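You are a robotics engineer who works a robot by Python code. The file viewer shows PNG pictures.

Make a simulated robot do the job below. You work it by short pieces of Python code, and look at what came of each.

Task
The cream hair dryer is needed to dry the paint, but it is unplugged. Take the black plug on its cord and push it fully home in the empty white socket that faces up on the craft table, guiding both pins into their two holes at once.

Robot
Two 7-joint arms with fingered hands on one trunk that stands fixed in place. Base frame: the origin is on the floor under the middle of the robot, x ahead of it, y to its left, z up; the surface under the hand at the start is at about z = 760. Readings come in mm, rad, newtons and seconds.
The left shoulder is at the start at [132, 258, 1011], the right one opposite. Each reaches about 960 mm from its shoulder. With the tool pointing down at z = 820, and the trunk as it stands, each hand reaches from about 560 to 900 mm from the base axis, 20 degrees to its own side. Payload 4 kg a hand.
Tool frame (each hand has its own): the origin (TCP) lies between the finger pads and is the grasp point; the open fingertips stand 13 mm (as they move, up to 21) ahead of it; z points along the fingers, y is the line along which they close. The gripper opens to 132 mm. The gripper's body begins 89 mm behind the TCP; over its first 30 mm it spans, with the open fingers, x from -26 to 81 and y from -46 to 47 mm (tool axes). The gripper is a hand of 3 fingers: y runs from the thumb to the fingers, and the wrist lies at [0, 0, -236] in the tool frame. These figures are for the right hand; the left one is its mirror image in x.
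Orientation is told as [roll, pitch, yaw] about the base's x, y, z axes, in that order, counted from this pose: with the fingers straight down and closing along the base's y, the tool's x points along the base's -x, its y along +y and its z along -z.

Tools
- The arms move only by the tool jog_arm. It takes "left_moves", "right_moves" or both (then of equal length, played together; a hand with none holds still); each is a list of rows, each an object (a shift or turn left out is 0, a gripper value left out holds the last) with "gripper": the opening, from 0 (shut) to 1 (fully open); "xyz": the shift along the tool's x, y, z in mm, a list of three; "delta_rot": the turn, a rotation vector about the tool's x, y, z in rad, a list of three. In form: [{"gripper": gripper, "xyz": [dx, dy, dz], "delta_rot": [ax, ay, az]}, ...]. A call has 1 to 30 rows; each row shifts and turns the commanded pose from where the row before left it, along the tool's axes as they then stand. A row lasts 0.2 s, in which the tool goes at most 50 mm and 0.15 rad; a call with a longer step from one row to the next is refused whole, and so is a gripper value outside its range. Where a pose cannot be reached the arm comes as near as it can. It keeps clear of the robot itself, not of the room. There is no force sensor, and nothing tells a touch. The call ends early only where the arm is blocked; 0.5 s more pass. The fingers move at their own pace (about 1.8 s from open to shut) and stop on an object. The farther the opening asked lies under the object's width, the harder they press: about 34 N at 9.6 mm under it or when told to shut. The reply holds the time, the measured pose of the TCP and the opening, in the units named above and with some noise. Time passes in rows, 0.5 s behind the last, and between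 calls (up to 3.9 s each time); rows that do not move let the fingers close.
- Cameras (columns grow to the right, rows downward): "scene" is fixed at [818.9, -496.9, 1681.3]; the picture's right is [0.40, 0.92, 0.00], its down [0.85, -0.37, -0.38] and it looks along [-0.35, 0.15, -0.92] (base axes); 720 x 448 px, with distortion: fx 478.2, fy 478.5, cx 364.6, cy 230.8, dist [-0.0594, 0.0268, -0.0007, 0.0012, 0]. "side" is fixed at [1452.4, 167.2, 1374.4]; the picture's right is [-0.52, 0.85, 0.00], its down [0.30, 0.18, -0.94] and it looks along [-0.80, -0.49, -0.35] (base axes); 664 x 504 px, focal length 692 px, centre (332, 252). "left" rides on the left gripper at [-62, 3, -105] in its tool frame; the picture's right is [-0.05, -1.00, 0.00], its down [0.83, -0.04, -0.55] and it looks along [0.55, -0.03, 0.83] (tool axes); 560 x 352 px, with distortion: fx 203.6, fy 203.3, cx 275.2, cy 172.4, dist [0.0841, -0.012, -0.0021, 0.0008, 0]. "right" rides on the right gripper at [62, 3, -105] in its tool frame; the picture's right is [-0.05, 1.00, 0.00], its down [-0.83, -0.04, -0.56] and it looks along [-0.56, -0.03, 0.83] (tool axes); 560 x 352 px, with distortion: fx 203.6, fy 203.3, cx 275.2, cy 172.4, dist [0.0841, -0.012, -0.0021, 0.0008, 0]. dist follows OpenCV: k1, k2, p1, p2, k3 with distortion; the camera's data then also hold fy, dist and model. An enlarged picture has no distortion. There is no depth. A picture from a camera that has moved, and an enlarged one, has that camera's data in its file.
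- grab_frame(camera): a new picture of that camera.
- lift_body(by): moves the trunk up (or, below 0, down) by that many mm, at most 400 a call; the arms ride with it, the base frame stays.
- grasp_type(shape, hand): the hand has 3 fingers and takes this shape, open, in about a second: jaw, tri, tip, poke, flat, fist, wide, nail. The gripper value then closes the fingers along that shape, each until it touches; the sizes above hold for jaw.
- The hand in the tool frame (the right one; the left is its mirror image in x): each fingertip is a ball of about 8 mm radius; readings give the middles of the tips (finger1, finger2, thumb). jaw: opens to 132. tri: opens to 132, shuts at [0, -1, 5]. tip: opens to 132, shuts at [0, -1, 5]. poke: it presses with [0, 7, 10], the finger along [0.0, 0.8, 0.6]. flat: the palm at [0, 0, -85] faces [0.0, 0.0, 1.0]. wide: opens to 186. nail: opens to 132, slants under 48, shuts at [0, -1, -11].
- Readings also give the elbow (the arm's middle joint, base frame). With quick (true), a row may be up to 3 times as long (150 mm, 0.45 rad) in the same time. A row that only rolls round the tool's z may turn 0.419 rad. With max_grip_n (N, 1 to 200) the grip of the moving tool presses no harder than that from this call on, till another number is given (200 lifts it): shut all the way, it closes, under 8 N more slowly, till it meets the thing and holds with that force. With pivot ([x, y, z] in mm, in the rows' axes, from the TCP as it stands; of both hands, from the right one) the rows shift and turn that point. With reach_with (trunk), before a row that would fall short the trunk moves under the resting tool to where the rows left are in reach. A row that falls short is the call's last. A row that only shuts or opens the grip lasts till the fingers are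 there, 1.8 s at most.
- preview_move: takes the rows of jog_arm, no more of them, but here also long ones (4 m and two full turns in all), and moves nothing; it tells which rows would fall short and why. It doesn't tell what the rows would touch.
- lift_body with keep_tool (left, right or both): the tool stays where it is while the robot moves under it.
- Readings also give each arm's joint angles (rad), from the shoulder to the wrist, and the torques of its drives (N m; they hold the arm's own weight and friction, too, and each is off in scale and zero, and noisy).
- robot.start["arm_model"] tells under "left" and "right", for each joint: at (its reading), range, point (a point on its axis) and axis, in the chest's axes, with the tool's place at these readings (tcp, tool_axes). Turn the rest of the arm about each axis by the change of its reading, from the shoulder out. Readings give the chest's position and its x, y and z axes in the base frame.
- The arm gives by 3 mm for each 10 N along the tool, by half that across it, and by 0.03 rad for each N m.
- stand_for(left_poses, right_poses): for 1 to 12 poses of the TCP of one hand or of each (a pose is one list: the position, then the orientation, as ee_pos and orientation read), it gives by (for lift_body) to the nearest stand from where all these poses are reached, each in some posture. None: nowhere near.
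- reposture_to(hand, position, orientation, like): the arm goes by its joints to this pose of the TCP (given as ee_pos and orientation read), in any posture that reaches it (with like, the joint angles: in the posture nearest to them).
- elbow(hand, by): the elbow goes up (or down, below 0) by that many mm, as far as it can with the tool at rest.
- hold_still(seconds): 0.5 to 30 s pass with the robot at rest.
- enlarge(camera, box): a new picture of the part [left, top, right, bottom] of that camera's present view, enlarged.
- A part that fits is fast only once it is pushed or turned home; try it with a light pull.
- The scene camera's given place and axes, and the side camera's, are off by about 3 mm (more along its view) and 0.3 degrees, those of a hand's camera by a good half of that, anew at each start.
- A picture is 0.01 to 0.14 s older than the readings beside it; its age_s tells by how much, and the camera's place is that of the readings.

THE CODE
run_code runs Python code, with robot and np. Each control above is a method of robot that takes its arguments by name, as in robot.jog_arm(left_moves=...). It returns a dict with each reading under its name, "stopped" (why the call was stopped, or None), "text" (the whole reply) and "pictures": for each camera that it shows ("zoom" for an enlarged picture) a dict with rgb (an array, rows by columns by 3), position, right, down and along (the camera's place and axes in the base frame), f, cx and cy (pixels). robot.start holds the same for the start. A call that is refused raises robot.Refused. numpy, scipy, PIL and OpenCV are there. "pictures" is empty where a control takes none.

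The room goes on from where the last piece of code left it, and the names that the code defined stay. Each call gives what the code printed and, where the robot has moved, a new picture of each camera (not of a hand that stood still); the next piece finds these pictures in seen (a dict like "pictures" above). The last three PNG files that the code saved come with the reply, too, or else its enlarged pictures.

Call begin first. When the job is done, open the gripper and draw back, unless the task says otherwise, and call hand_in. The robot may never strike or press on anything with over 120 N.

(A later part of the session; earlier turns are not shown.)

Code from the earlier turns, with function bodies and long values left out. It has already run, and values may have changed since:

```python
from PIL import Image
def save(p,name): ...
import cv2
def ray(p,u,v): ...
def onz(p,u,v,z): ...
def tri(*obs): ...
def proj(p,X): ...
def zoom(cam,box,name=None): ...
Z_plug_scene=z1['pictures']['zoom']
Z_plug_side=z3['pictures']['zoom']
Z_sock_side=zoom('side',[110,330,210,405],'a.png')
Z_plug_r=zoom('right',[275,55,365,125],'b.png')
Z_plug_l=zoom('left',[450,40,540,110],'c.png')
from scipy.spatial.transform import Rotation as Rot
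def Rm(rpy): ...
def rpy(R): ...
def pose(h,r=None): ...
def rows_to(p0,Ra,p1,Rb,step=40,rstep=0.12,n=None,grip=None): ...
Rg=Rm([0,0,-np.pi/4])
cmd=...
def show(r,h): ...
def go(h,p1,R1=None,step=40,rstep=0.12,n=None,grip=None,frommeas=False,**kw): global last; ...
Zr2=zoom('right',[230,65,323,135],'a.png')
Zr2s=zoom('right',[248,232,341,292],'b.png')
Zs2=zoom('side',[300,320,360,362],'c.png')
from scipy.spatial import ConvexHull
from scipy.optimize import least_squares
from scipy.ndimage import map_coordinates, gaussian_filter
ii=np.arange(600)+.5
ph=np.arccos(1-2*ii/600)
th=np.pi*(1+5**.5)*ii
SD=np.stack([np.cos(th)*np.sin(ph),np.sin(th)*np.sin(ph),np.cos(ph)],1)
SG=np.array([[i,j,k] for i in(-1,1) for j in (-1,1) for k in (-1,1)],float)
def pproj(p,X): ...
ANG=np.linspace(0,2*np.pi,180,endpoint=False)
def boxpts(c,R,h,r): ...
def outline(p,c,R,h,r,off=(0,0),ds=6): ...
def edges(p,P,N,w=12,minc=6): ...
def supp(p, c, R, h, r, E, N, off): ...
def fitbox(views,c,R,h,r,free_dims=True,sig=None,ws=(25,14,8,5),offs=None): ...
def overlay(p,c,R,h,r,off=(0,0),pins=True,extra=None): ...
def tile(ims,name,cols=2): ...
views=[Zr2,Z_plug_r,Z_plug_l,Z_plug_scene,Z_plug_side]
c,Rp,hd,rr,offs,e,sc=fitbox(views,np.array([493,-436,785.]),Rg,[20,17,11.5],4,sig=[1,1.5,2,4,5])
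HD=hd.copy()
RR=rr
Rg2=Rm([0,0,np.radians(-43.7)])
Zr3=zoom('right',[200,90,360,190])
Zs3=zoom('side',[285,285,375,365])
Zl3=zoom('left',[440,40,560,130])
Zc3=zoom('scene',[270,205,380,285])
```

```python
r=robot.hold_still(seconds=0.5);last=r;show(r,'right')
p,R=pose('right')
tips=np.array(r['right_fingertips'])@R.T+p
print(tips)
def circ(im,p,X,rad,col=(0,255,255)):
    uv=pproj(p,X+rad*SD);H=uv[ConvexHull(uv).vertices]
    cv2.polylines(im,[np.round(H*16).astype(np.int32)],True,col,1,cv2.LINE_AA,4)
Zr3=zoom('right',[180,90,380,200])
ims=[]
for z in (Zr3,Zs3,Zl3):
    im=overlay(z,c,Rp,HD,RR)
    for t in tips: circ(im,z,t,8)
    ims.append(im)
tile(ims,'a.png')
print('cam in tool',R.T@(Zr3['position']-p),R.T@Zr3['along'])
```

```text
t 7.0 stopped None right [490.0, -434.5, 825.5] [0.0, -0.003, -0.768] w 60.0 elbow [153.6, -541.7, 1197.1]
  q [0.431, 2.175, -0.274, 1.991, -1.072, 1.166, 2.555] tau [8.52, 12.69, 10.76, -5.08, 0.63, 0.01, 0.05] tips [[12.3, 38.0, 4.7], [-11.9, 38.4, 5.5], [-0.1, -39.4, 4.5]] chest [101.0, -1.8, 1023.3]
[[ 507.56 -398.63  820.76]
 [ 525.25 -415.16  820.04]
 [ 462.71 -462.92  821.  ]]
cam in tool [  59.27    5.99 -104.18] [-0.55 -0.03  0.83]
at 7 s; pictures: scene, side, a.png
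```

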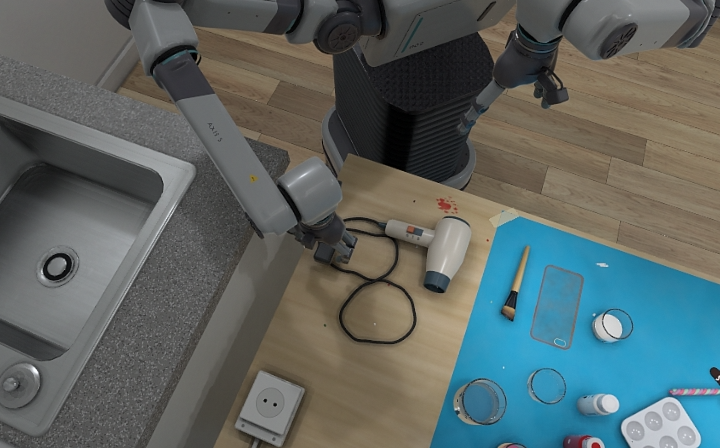

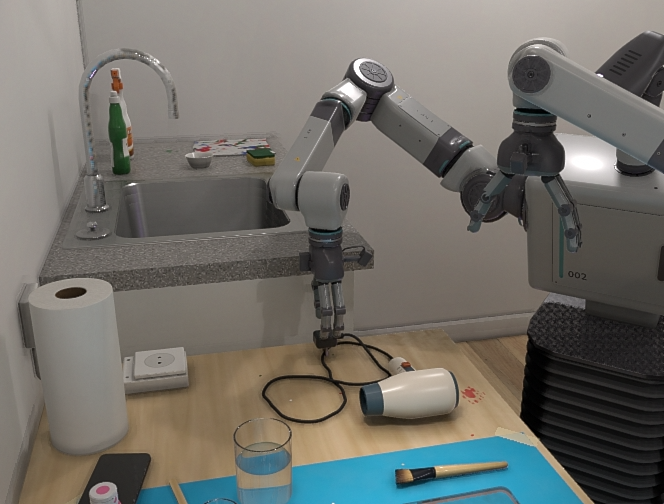

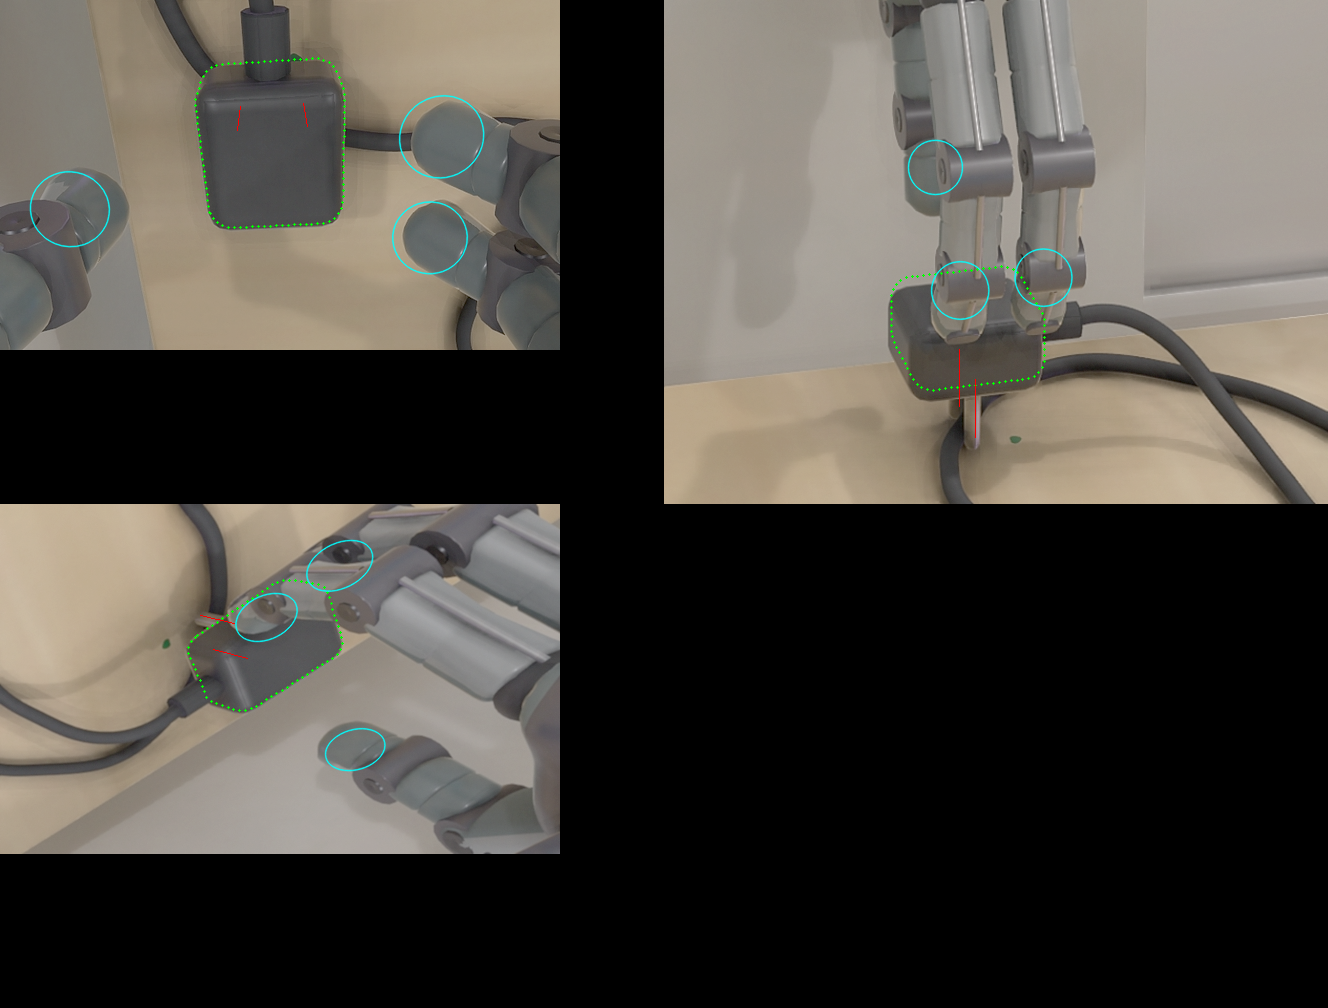

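```python
MR=np.array([62,3,-105.])
def campose(z,R): return z['position']-R@MR
pc=campose(Zr3,R);print(pc)
tips=np.array(r['right_fingertips'])@R.T+pc
views=[Zr3,Zr2,Z_plug_r,Z_plug_l,Z_plug_scene,Z_plug_side]
c,Rp,hd,rr,offs,e,sc=fitbox(views,c,Rp,HD,RR,sig=[0.5,0.7,1.2,2,8,8],ws=(25,14,8,5))
print(c,np.degrees(rpy(Rp)),hd,rr,offs*np.array(sc)[:,None],e)
ims=[]
for z in (Zr3,Zs3,Zl3):
    im=overlay(z,c,Rp,HD,RR)
    for t in tips: circ(im,z,t,8)
    ims.append(im)
tile(ims,'a.png')
print('plug in tool',R.T@(c-pc))
```

```text
[ 494.04 -434.25  824.69]
[ 493.73 -432.97  789.67] [ -0.03  -0.37 -43.73] [19.67 17.62 11.72] 6.031903554788853 [[ 0.22  0.28]
 [-0.82 -1.09]
 [ 0.13 -0.04]
 [-1.42  0.97]
 [-0.27 -0.31]
 [-0.61  3.05]] 0.09177469591802938
plug in tool [ 1.22  0.7  35.01]
at 7 s; pictures: a.png
```

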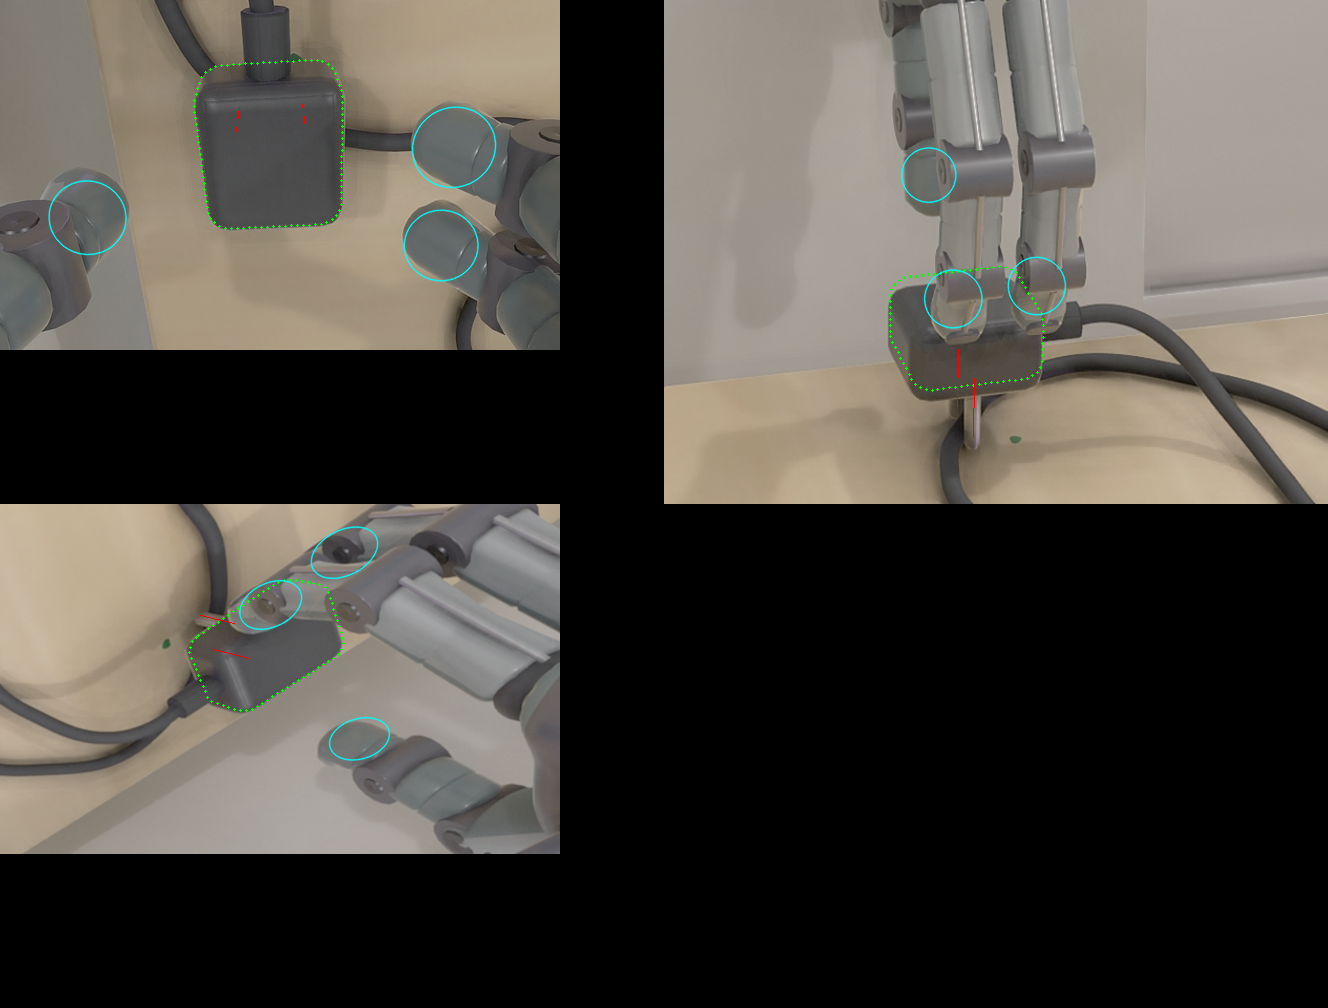

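```python
pp,Rc=cmd['right']
r=go('right',pp+Rc@np.array([0.4,0.8,29.5]),grip=50/132,n=4)
p,R=pose('right')
Zr4=zoom('right',[180,110,380,230]);Zs4=zoom('side',[290,300,370,365]);Zl4=zoom('left',[440,40,560,130]);Zc4=zoom('scene',[280,215,370,285])
pc=campose(Zr4,R);print(pc,'plug in tool',R.T@(c-pc))
tile([overlay(p_,c,Rp,HD,RR) for p_ in (Zr4,Zs4,Zl4,Zc4)],'a.png')
```

```text
t 8.3 stopped None right [490.5, -432.9, 794.1] [0.0, -0.003, -0.768] w 50.2 elbow [165.4, -544.2, 1189.0]
  q [0.37, 2.155, -0.278, 2.0, -1.11, 1.103, 2.578] tau [8.23, 13.03, 10.46, -4.43, 0.52, 0.0, 0.06] tips [[12.7, 33.3, 4.4], [-12.3, 32.7, 4.2], [0.6, -33.7, 4.0]] chest [101.1, -1.8, 1023.3]
[ 493.34 -432.35  793.99] plug in tool [-0.7  -0.18  4.31]
at 8 s; pictures: scene, right, side, a.png
```

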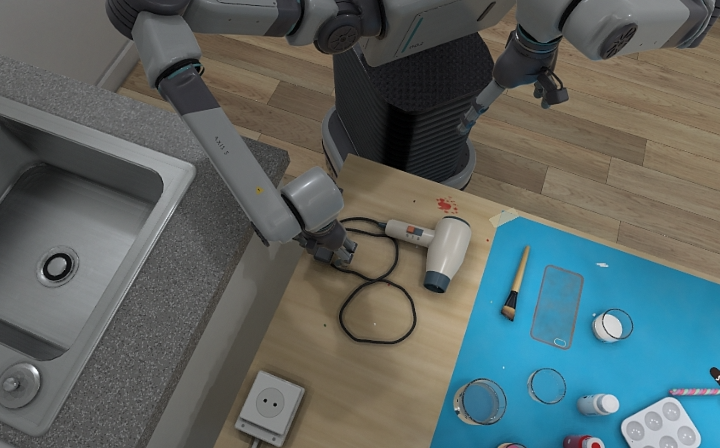

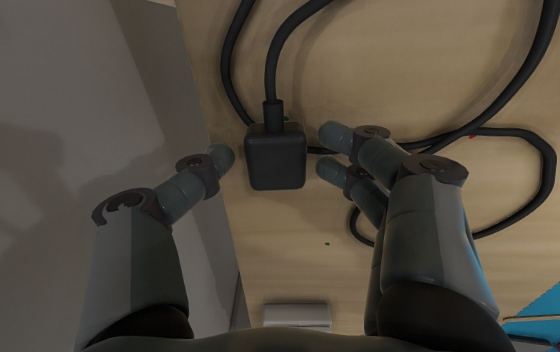

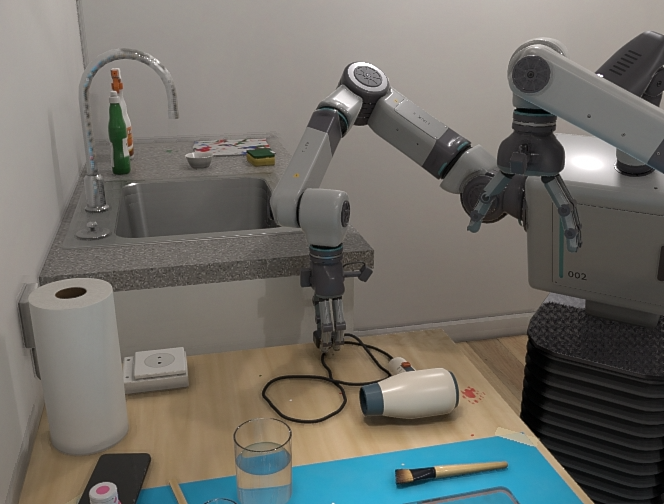

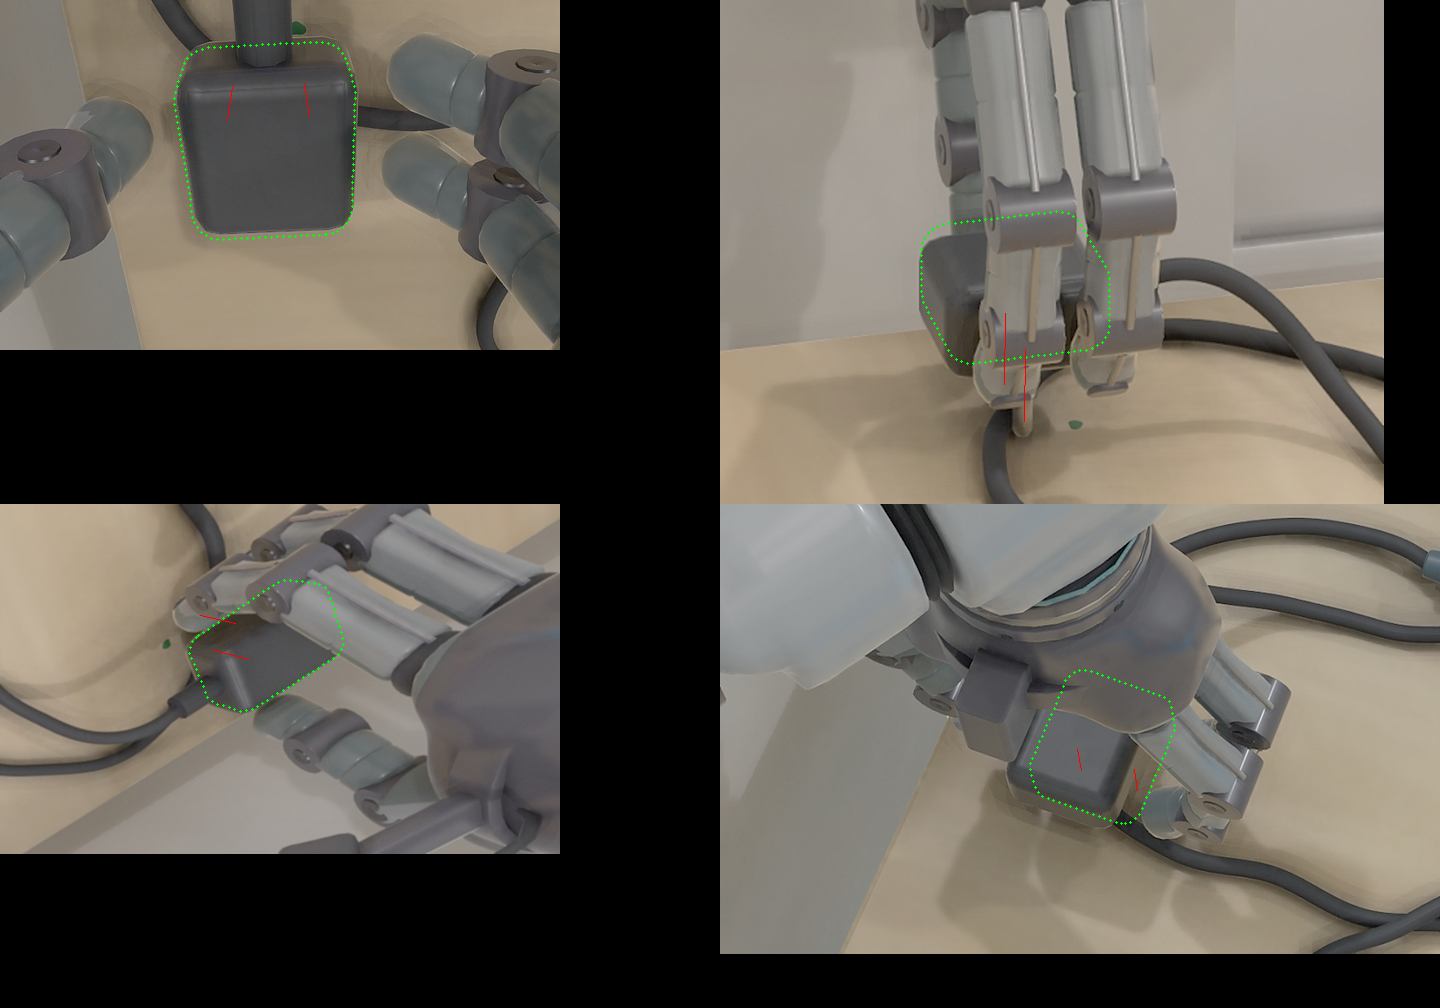

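```python
pp,Rc=cmd['right']
r=go('right',pp+Rc@np.array([-0.7,0,-0.8]),n=1)
r=robot.jog_arm(right_moves=[{'gripper':0.0}],max_grip_n=6);last=r;show(r,'right')
r=robot.jog_arm(right_moves=[{'gripper':0.0},{},{}],max_grip_n=200);last=r;show(r,'right')
p,R=pose('right')
Zr5=zoom('right',[180,110,380,230]);Zs5=zoom('side',[290,300,370,365]);Zl5=zoom('left',[440,40,560,130]);Zc5=zoom('scene',[280,215,370,285])
pc=campose(Zr5,R);print(pc,'plug in tool',R.T@(c-pc))
tile([overlay(p_,c,Rp,HD,RR) for p_ in (Zr5,Zs5,Zl5,Zc5)],'a.png')
```

```text
t 8.9 stopped None right [492.1, -434.1, 797.5] [0.0, -0.003, -0.768] w 50.7 elbow [165.4, -544.2, 1189.0]
  q [0.368, 2.155, -0.274, 1.997, -1.108, 1.107, 2.574] tau [8.49, 13.74, 10.55, -4.2, 0.66, 0.04, -0.01] tips [[12.7, 33.3, 4.4], [-12.3, 32.7, 4.2], [0.6, -33.7, 4.0]] chest [101.1, -1.8, 1023.3]
t 10.2 stopped None right [492.0, -434.1, 798.0] [0.0, -0.005, -0.768] w 32.2 elbow [168.3, -544.5, 1191.6]
  q [0.37, 2.155, -0.274, 1.997, -1.108, 1.107, 2.574] tau [7.79, 12.31, 10.74, -4.68, 0.49, 0.02, 0.02] tips [[11.4, 25.1, 6.6], [-11.7, 25.1, 5.8], [-0.2, -25.2, 3.8]] chest [101.0, -1.8, 1023.3]
t 11.1 stopped None right [491.9, -434.0, 797.5] [0.0, -0.003, -0.768] w 32.5 elbow [166.4, -546.9, 1189.6]
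  q [0.37, 2.155, -0.274, 1.997, -1.108, 1.107, 2.576] tau [8.6, 13.38, 11.16, -5.13, 0.6, 0.03, 0.06] tips [[12.4, 23.8, 5.4], [-11.8, 23.7, 5.5], [0.8, -22.7, 2.3]] chest [101.1, -1.8, 1023.3]
[ 494.14 -434.15  796.59] plug in tool [1.14 0.56 6.91]
at 11 s; pictures: scene, right, side, a.png
```

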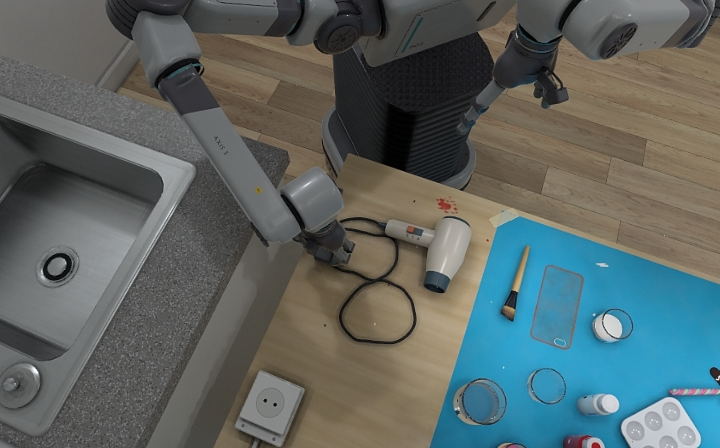

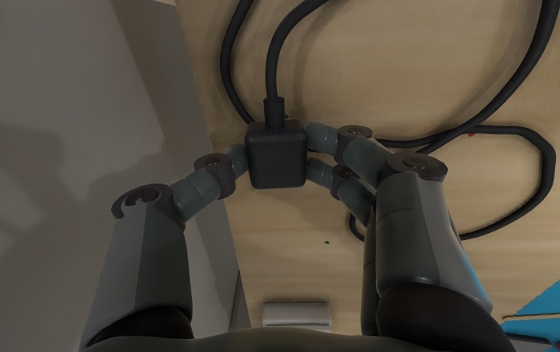

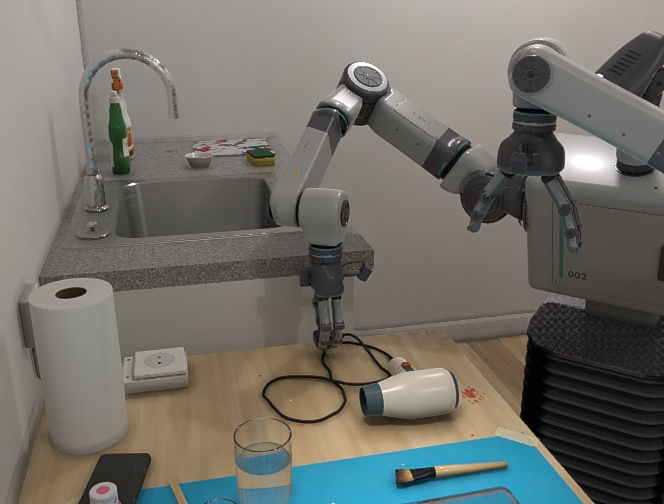

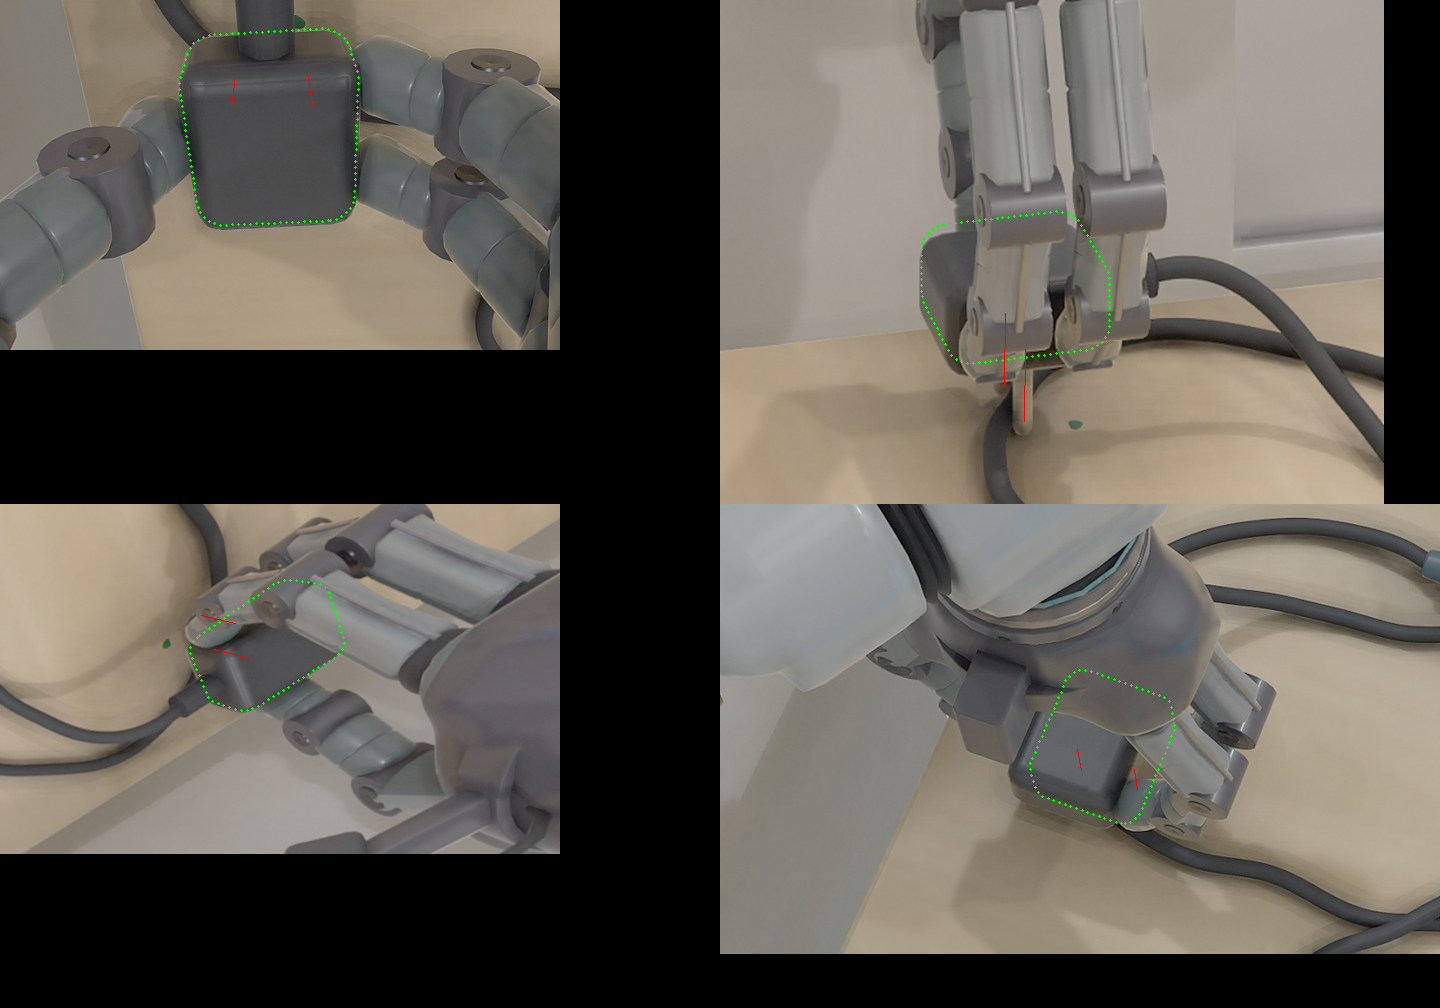

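```python
pp,Rc=cmd['right']
r=go('right',pp+np.array([0,0,30]),step=8)
r=go('right',pp+np.array([0,0,70]),step=14)
p,R=pose('right')
Zr6=zoom('right',[215,110,335,200]);Zs6=zoom('side',[290,275,370,340]);Zl6=zoom('left',[460,70,560,170]);Zc6=zoom('scene',[275,215,365,285])
pc=campose(Zr6,R);print(pc)
c6=pc+R@np.array([0.5,0.5,6])
tile([overlay(p_,c6,R,HD,RR) for p_ in (Zr6,Zs6,Zl6,Zc6)],'a.png')
```

```text
t 12.5 stopped None right [489.9, -434.8, 827.2] [-0.001, -0.003, -0.759] w 32.5 elbow [153.1, -543.3, 1199.7]
  q [0.431, 2.18, -0.272, 1.993, -1.066, 1.166, 2.548] tau [8.29, 12.42, 10.96, -4.87, 0.54, 0.0, 0.0] tips [[12.4, 23.8, 5.4], [-11.8, 23.7, 5.5], [0.8, -22.7, 2.3]] chest [101.1, -1.8, 1023.3]
t 13.4 stopped None right [490.8, -433.8, 867.7] [-0.001, -0.004, -0.759] w 32.5 elbow [138.3, -534.7, 1210.4]
  q [0.497, 2.211, -0.255, 1.974, -1.009, 1.246, 2.519] tau [6.98, 12.87, 11.39, -6.66, 0.75, 0.09, -0.05] tips [[12.4, 23.8, 5.4], [-11.8, 23.7, 5.5], [0.8, -22.7, 2.3]] chest [100.9, -1.7, 1023.3]
[ 492.65 -433.11  867.25]
at 13 s; pictures: scene, right, side, a.png
```

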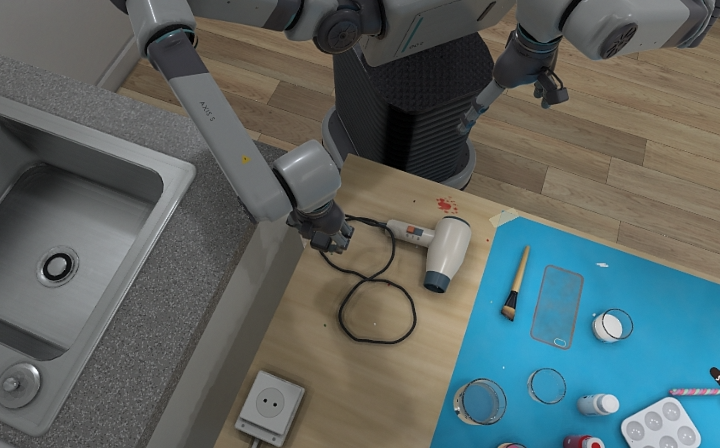

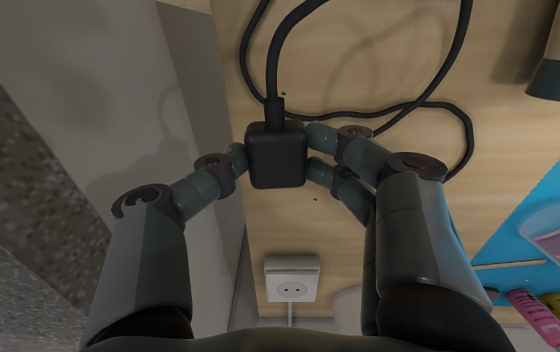

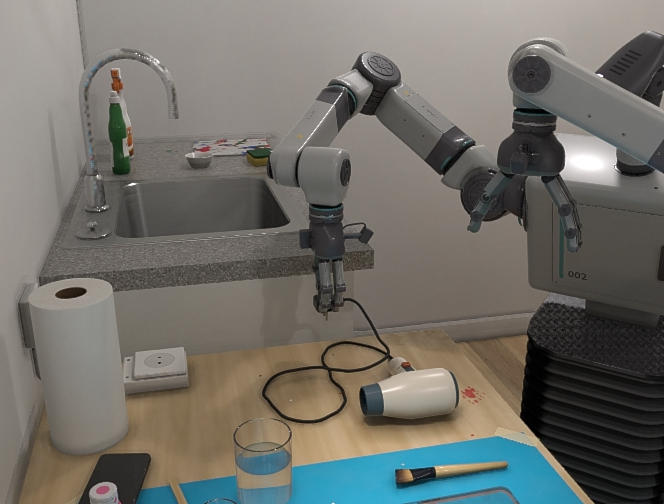

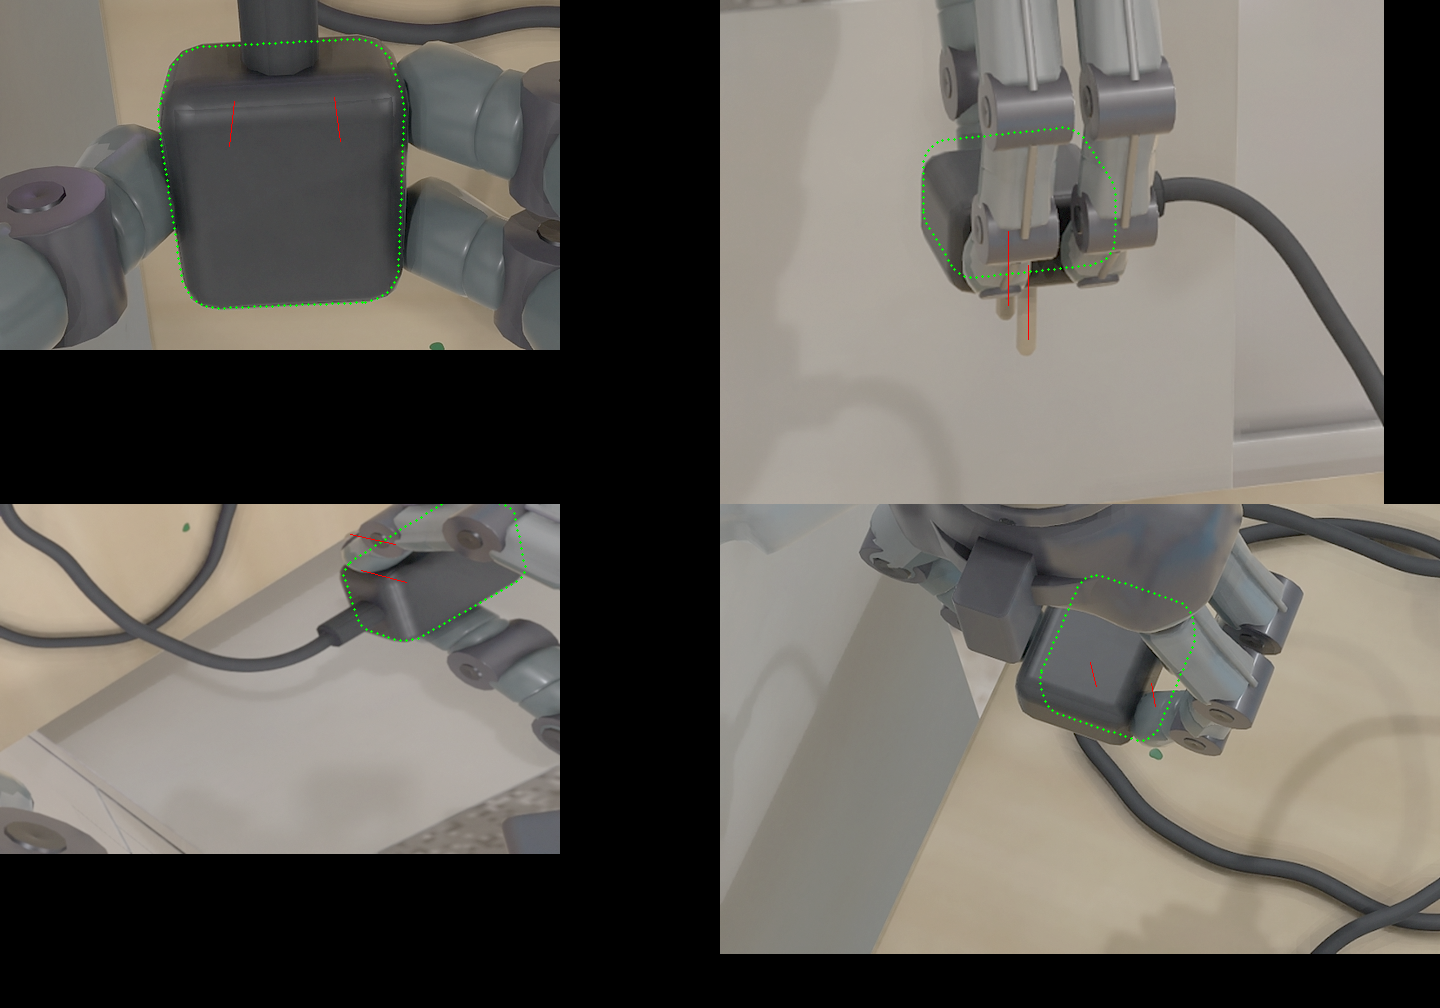

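```python
from scipy import ndimage as ndi
def blob(p,u,v,rad=22):
    g=p['rgb'].astype(float).mean(2)
    u0,v0=int(round(u)),int(round(v));ya,xa=max(v0-rad,0),max(u0-rad,0)
    sub=g[ya:v0+rad+1,xa:u0+rad+1]
    bg=np.percentile(sub,70);lo=np.percentile(sub,1)
    m=sub<(bg+lo)/2;L,n=ndi.label(m)
    cs=ndi.center_of_mass(m,L,range(1,n+1));ar=ndi.sum(m,L,range(1,n+1))
    k=min([i for i in range(n) if ar[i]>0.3*ar.max()],key=lambda i:np.hypot(cs[i][1]+xa-u,cs[i][0]+ya-v))
    M=ndi.binary_dilation(L==k+1,iterations=2);w=np.clip((bg-sub)/(bg-lo),0,1)*M
    y,x=ndi.center_of_mass(w)
    return x+xa,y+ya
H=np.array([[705.85,-639.94,791],[719.32,-626.43,791]])
def zoomat(cam,X,half,name=None,pic=None):
    pic=pic or robot.grab_frame(camera=cam)['pictures'][cam]
    u,v=proj(pic,X)[0];hh,ww=pic['rgb'].shape[:2]
    hy=half*hh/ww
    u=np.clip(u,half,ww-half);v=np.clip(v,hy,hh-hy)
    return zoom(cam,[round(u-half),round(v-hy),round(u+half),round(v+hy)],name)
sockviews=[Zr2s]
sockviews.append(zoomat('right',H.mean(0),46))
pp,Rc=cmd['right']
tgt=np.array([712.6,-633.2,pp[2]])
for fr in (0.3,0.55):
    r=go('right',pp+(tgt-pp)*fr,step=15)
    sockviews.append(zoomat('right',H.mean(0),46,pic=r['pictures']['right']))
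tile([v['rgb'] for v in sockviews],'a.png')
for v in sockviews: print(pproj(v,H))
```

```text
t 15.1 stopped None right [558.2, -493.6, 867.2] [-0.001, -0.001, -0.758] w 32.5 elbow [189.7, -538.4, 1199.6]
  q [0.236, 2.19, -0.108, 1.669, -0.965, 1.276, 2.347] tau [10.04, 14.61, 12.02, -6.62, 0.62, -0.06, 0.01] tips [[12.4, 23.8, 5.4], [-11.8, 23.7, 5.5], [0.8, -22.7, 2.3]] chest [101.5, -2.0, 1023.2]
Traceback (most recent call last):
  File "code14", line 26, in <module>
    sockviews.append(zoomat('right',H.mean(0),46,pic=r['pictures']['right']))
                                                     ~~~~~~~~~~~~~^^^^^^^^^
KeyError: 'right'
at 15 s; pictures: scene, right, side, 049_zoom.png
```

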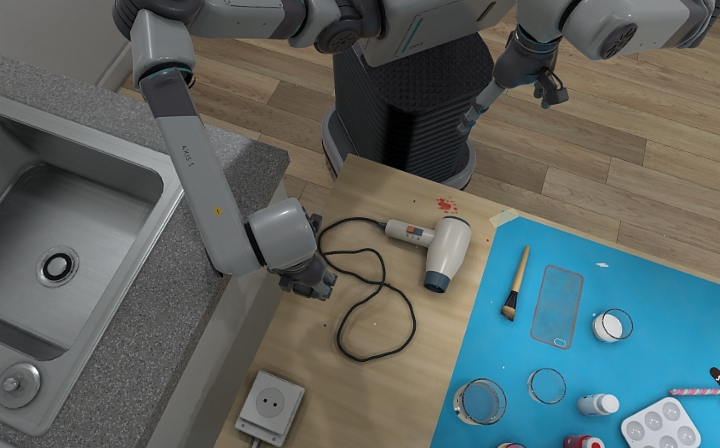

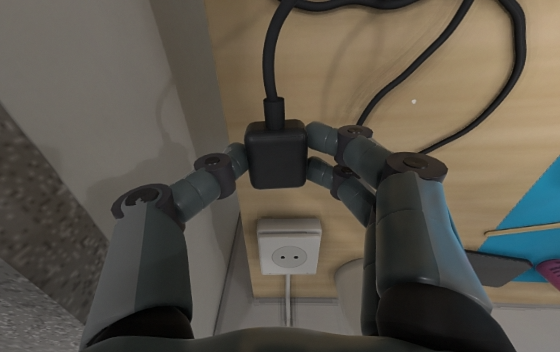

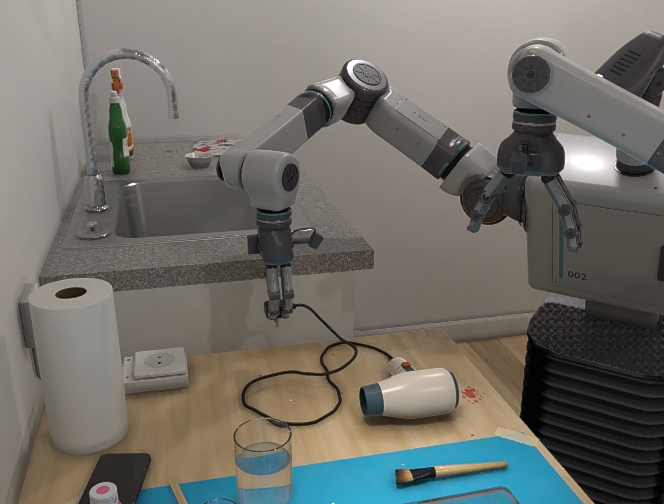

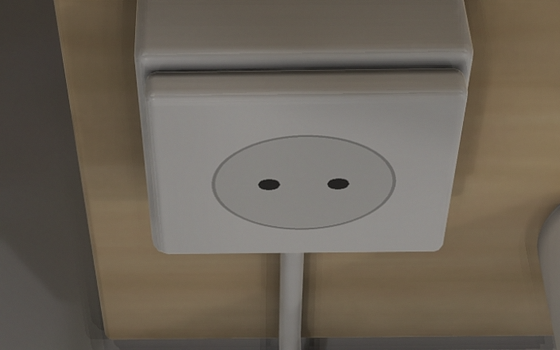

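```python
sockviews.append(zoomat('right',H.mean(0),46))
for fr in (0.55,0.72):
    r=go('right',pp+(tgt-pp)*fr,step=15)
    sockviews.append(zoomat('right',H.mean(0),46))
tile([v['rgb'] for v in sockviews],'a.png')
obs=[[blob(v,*q,rad=26) for q in pproj(v,H)] for v in sockviews]
for v,o in zip(sockviews,obs): print(pproj(v,H).ravel(),np.ravel(o))
for k in (0,1): print(tri(*[(v,*o[k]) for v,o in zip(sockviews,obs)]))
```

```text
t 16.6 stopped None right [611.5, -544.7, 866.8] [-0.001, -0.001, -0.758] w 32.7 elbow [240.6, -530.2, 1187.0]
  q [-0.007, 2.217, 0.01, 1.386, -0.881, 1.3, 2.183] tau [11.87, 13.57, 10.74, -6.71, 0.5, -0.04, 0.1] tips [[12.4, 23.8, 5.4], [-11.8, 23.7, 5.5], [0.8, -22.7, 2.3]] chest [101.2, -1.2, 1024.0]
t 18.0 stopped None right [649.1, -577.2, 868.2] [-0.001, -0.003, -0.758] w 32.7 elbow [273.9, -520.1, 1176.1]
  q [-0.194, 2.258, 0.086, 1.164, -0.796, 1.326, 2.063] tau [13.09, 12.75, 9.94, -7.07, 0.62, -0.03, 0.06] tips [[12.4, 23.8, 5.4], [-11.8, 23.7, 5.5], [0.8, -22.7, 2.3]] chest [100.9, -1.0, 1024.1]
[226.18 233.19 288.92 231.3 ] [244.42 230.68 307.41 228.8 ]
[247.07 181.13 315.85 180.18] [266.47 184.22 335.55 183.49]
[237.95 177.7  317.97 176.64] [259.66 179.82 339.79 178.96]
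[237.02 177.49 328.9  175.87] [259.36 173.85 351.74 172.72]
[230.27 176.05 333.36 174.01] [229.18 157.22 331.83 153.49]
(array([ 702.76, -631.06,  796.58]), [1.63, 1.14, 1.18, 1.11, 3.95])
(array([ 715.91, -618.03,  796.44]), [1.75, 1.24, 1.21, 1.2, 4.24])
at 18 s; pictures: scene, right, side, a.png
```

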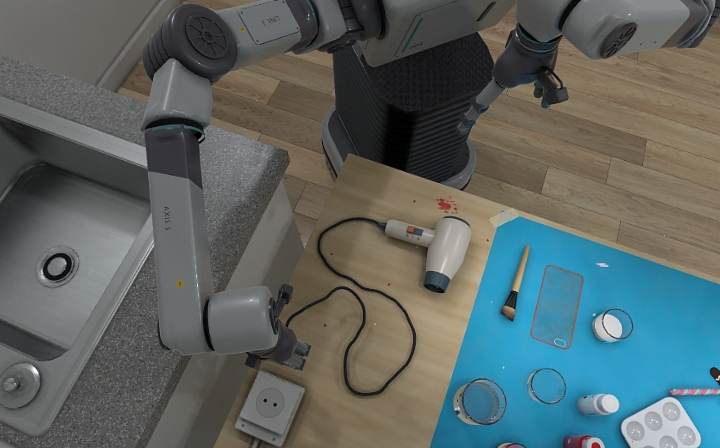

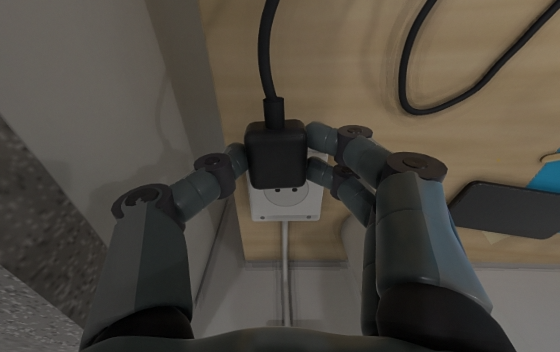

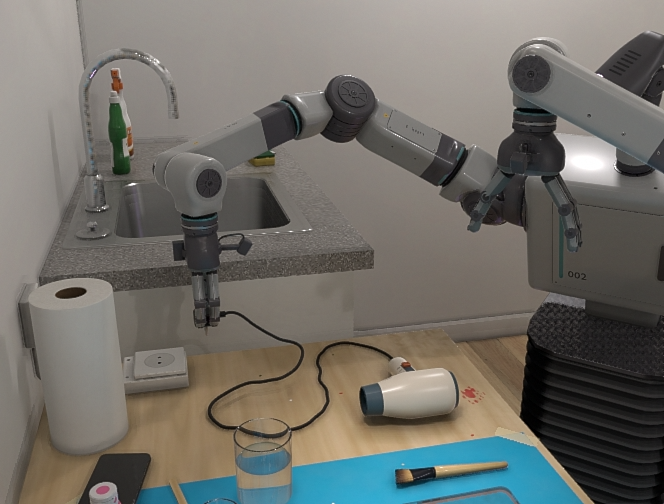

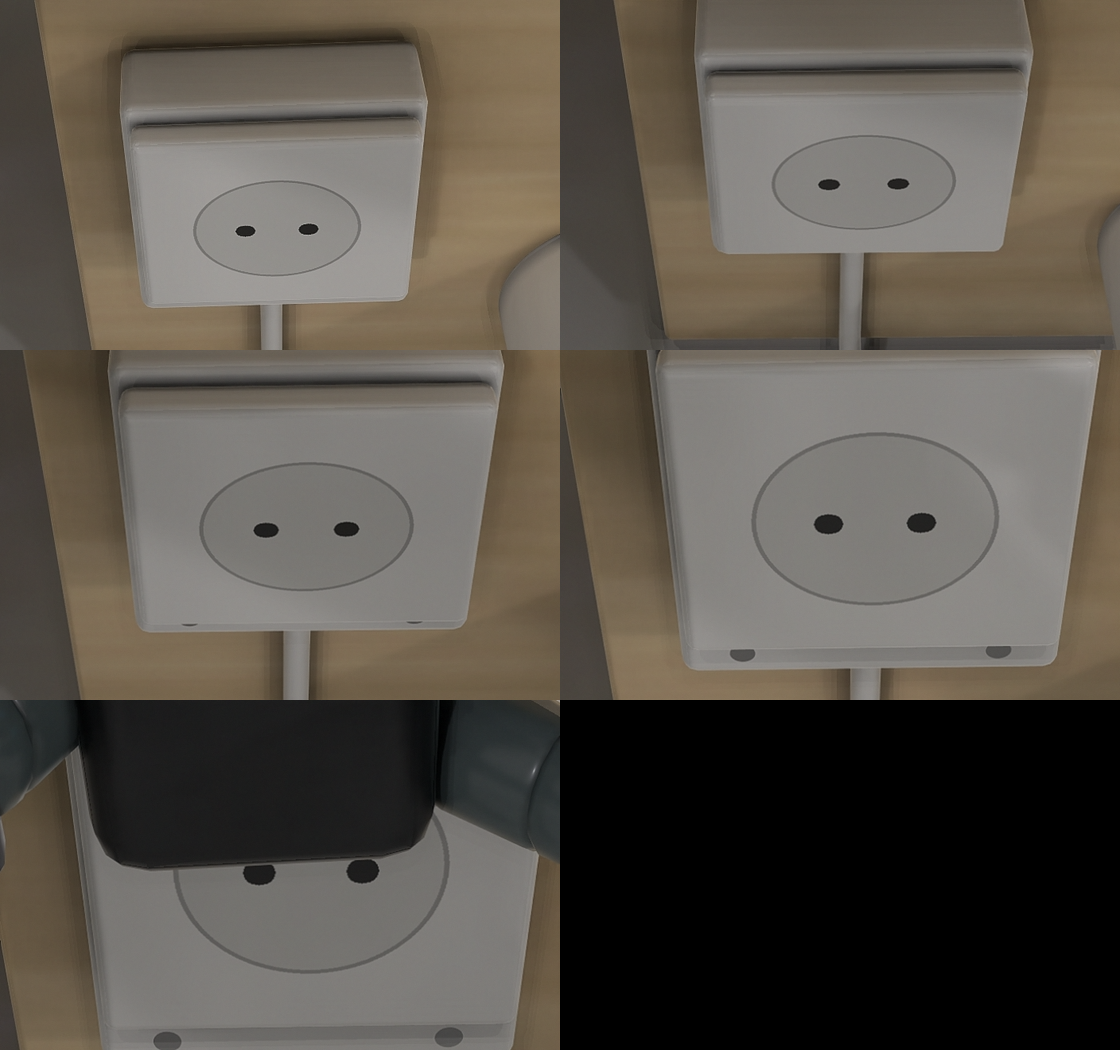

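```python
obs=[]
for v,o in zip(sockviews[:4],[[(245,231),(308,229)],[(269,184),(338,184)],[(266,180),(346,179)],[(268,174),(361,173)]]):
    obs.append([blob(v,*q,rad=24) for q in o])
obs.append([(259.3,172.3),(362.7,170.8)])
T=[tri(*[(v,*o[k]) for v,o in zip(sockviews,obs)]) for k in (0,1)];print(T)
H=np.array([t[0] for t in T]);d=H[1]-H[0];print(H.mean(0),np.linalg.norm(d),np.degrees(np.arctan2(d[1],d[0])))
print('side',pproj(Z_sock_side,H),blob(Z_sock_side,329,185,16),blob(Z_sock_side,329,221,16))
ML=np.array([-62,3,-105.])
def leftpose(campos,look,pitch):
    hdir=np.array(look,float)-campos;hdir[2]=0;hdir/=np.linalg.norm(hdir)
    z=hdir*np.cos(pitch)-np.array([0,0,1])*np.sin(pitch)
    x=hdir*np.sin(pitch)+np.array([0,0,1])*np.cos(pitch)
    R=np.stack([x,np.cross(z,x),z],1)
    return np.array(campos)-R@ML,R
ab=lambda a,b,z:np.array([(a+b)/2**.5,(a-b)/2**.5,z])
for cp in (ab(200,680,890),ab(230,650,890),ab(150,600,900)):
    pL,RL=leftpose(cp,H.mean(0),np.radians(52))
    print(cp,pL,rpy(RL))
    p0,Ra=cmd['left']
    rows=rows_to(p0,Ra,pL+[0,0,120],RL,n=12)+rows_to(pL+[0,0,120],RL,pL,RL,n=2)
    print(robot.preview_move(left_moves=rows)['text'])
```

```text
[(array([ 708.41, -634.  ,  792.68]), [0.79, 0.38, 0.73, 0.51, 0.63]), (array([ 721.96, -620.67,  792.59]), [0.8, 0.41, 0.69, 0.58, 0.72])]
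[ 715.19 -627.34  792.64] 19.005423619043395 44.53957649964424
side [[330.13 179.05]
 [330.14 214.87]] (np.float64(328.34159996538176), np.float64(185.31485017125533)) (np.float64(328.9114458618138), np.float64(220.73185597979887))
[ 622.25 -339.41  890.  ] [ 659.97 -446.5   845.43] [-0.    0.66  1.88]
left hand would fall short: row 7, 8, 9, 10, 11, 12, 13, 14 (row 7: the arm would meet the robot's body; short by 12.0 mm and 0.07 rad; no clear posture reaches the last pose from here; with reach_with the robot looks for a place from which the rows are in reach)
left fingertips at the last pose, as now bent (base frame): [[587.0, -462.0, 836.0], [593.0, -480.0, 851.0], [731.0, -424.0, 845.0]]
[ 622.25 -296.98  890.  ] [ 655.88 -405.43  845.43] [0.   0.66 1.85]
left hand would fall short: row 9, 10, 11, 12, 13, 14 (row 9: the arm would meet the robot's body; short by 26.0 mm and 0.14 rad; no clear posture reaches the last pose from here; it does with the tool turned by [-0.14, -0.192, 0.122] rad about the base axes; with reach_with the robot looks for a place from which the rows are in reach)
left fingertips at the last pose, as now bent (base frame): [[582.0, -418.0, 836.0], [587.0, -436.0, 851.0], [728.0, -386.0, 845.0]]
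[ 530.33 -318.2   900.  ] [ 591.16 -414.07  855.43] [0.   0.66 2.11]
left hand would fall short: row 10, 11, 12, 13, 14 (row 10: the arm would meet the robot's body; short by 14.0 mm and 0.087 rad; no clear posture reaches the last pose from here; it does with the tool turned by [-0.227, -0.14, 0.0] rad about the base axes; with reach_with the robot looks for a place from which the rows are in reach)
left fingertips at the last pose, as now bent (base frame): [[524.0, -446.0, 846.0], [534.0, -462.0, 861.0], [656.0, -376.0, 854.0]]
at 18 s; pictures: scene, side
```

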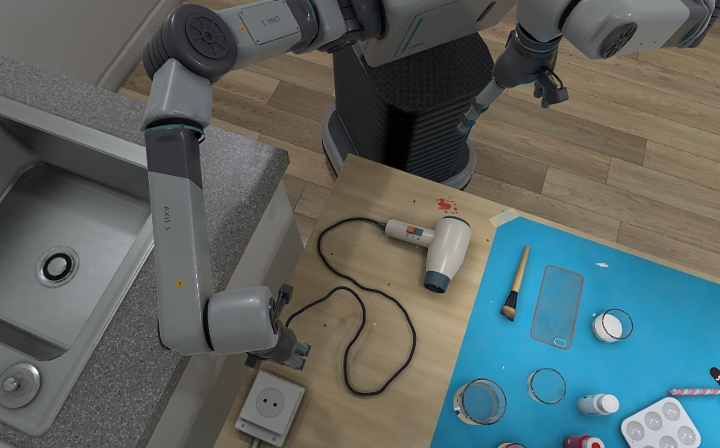

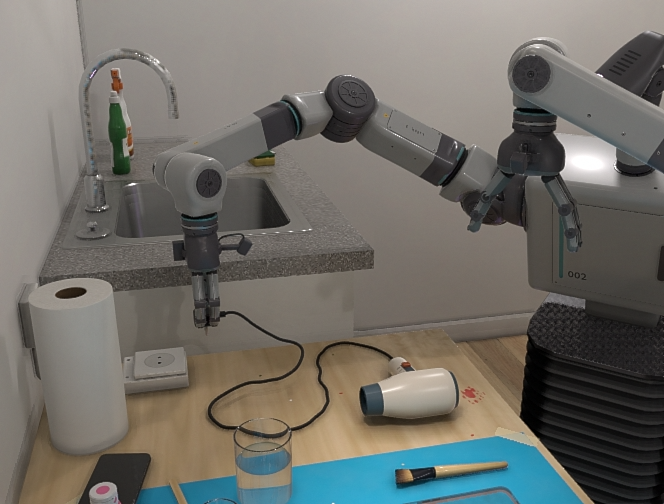

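```python
for cp,pt in ((np.array([560,-230,910.]),45),(np.array([540,-200,910.]),45),(np.array([600,-250,910.]),45),(np.array([500,-230,910.]),40),(np.array([560,-280,910.]),35)):
    pL,RL=leftpose(cp,H.mean(0),np.radians(pt))
    print(cp,pt,pL,rpy(RL))
    p0,Ra=cmd['left']
    rows=rows_to(p0,Ra,pL+[0,0,120],RL,n=12)+rows_to(pL+[0,0,120],RL,pL,RL,n=2)
    print(robot.preview_move(left_moves=rows)['text'])
```

```text
[ 560. -230.  910.] 45 [ 605.75 -338.9   879.59] [0.   0.79 1.94]
every row is in reach
left fingertips at the last pose, as now bent (base frame): [[534.0, -360.0, 870.0], [540.0, -376.0, 887.0], [676.0, -313.0, 879.0]]
[ 540. -200.  910.] 45 [ 587.57 -308.12  879.59] [0.   0.79 1.96]
every row is in reach
left fingertips at the last pose, as now bent (base frame): [[516.0, -331.0, 870.0], [523.0, -346.0, 887.0], [657.0, -281.0, 879.0]]
[ 600. -250.  910.] 45 [ 637.35 -362.07  879.59] [0.   0.79 1.87]
every row is in reach
left fingertips at the last pose, as now bent (base frame): [[564.0, -378.0, 870.0], [569.0, -394.0, 887.0], [709.0, -341.0, 879.0]]
[ 500. -230.  910.] 40 [ 559.92 -334.34  890.  ] [0.   0.87 2.07]
every row is in reach
left fingertips at the last pose, as now bent (base frame): [[492.0, -365.0, 880.0], [499.0, -379.0, 898.0], [626.0, -300.0, 889.0]]
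[ 560. -280.  910.] 35 [ 612.33 -389.77  900.56] [0.   0.96 1.99]
every row is in reach
left fingertips at the last pose, as now bent (base frame): [[543.0, -416.0, 890.0], [548.0, -429.0, 910.0], [681.0, -361.0, 901.0]]
at 18 s; pictures: scene, side
```

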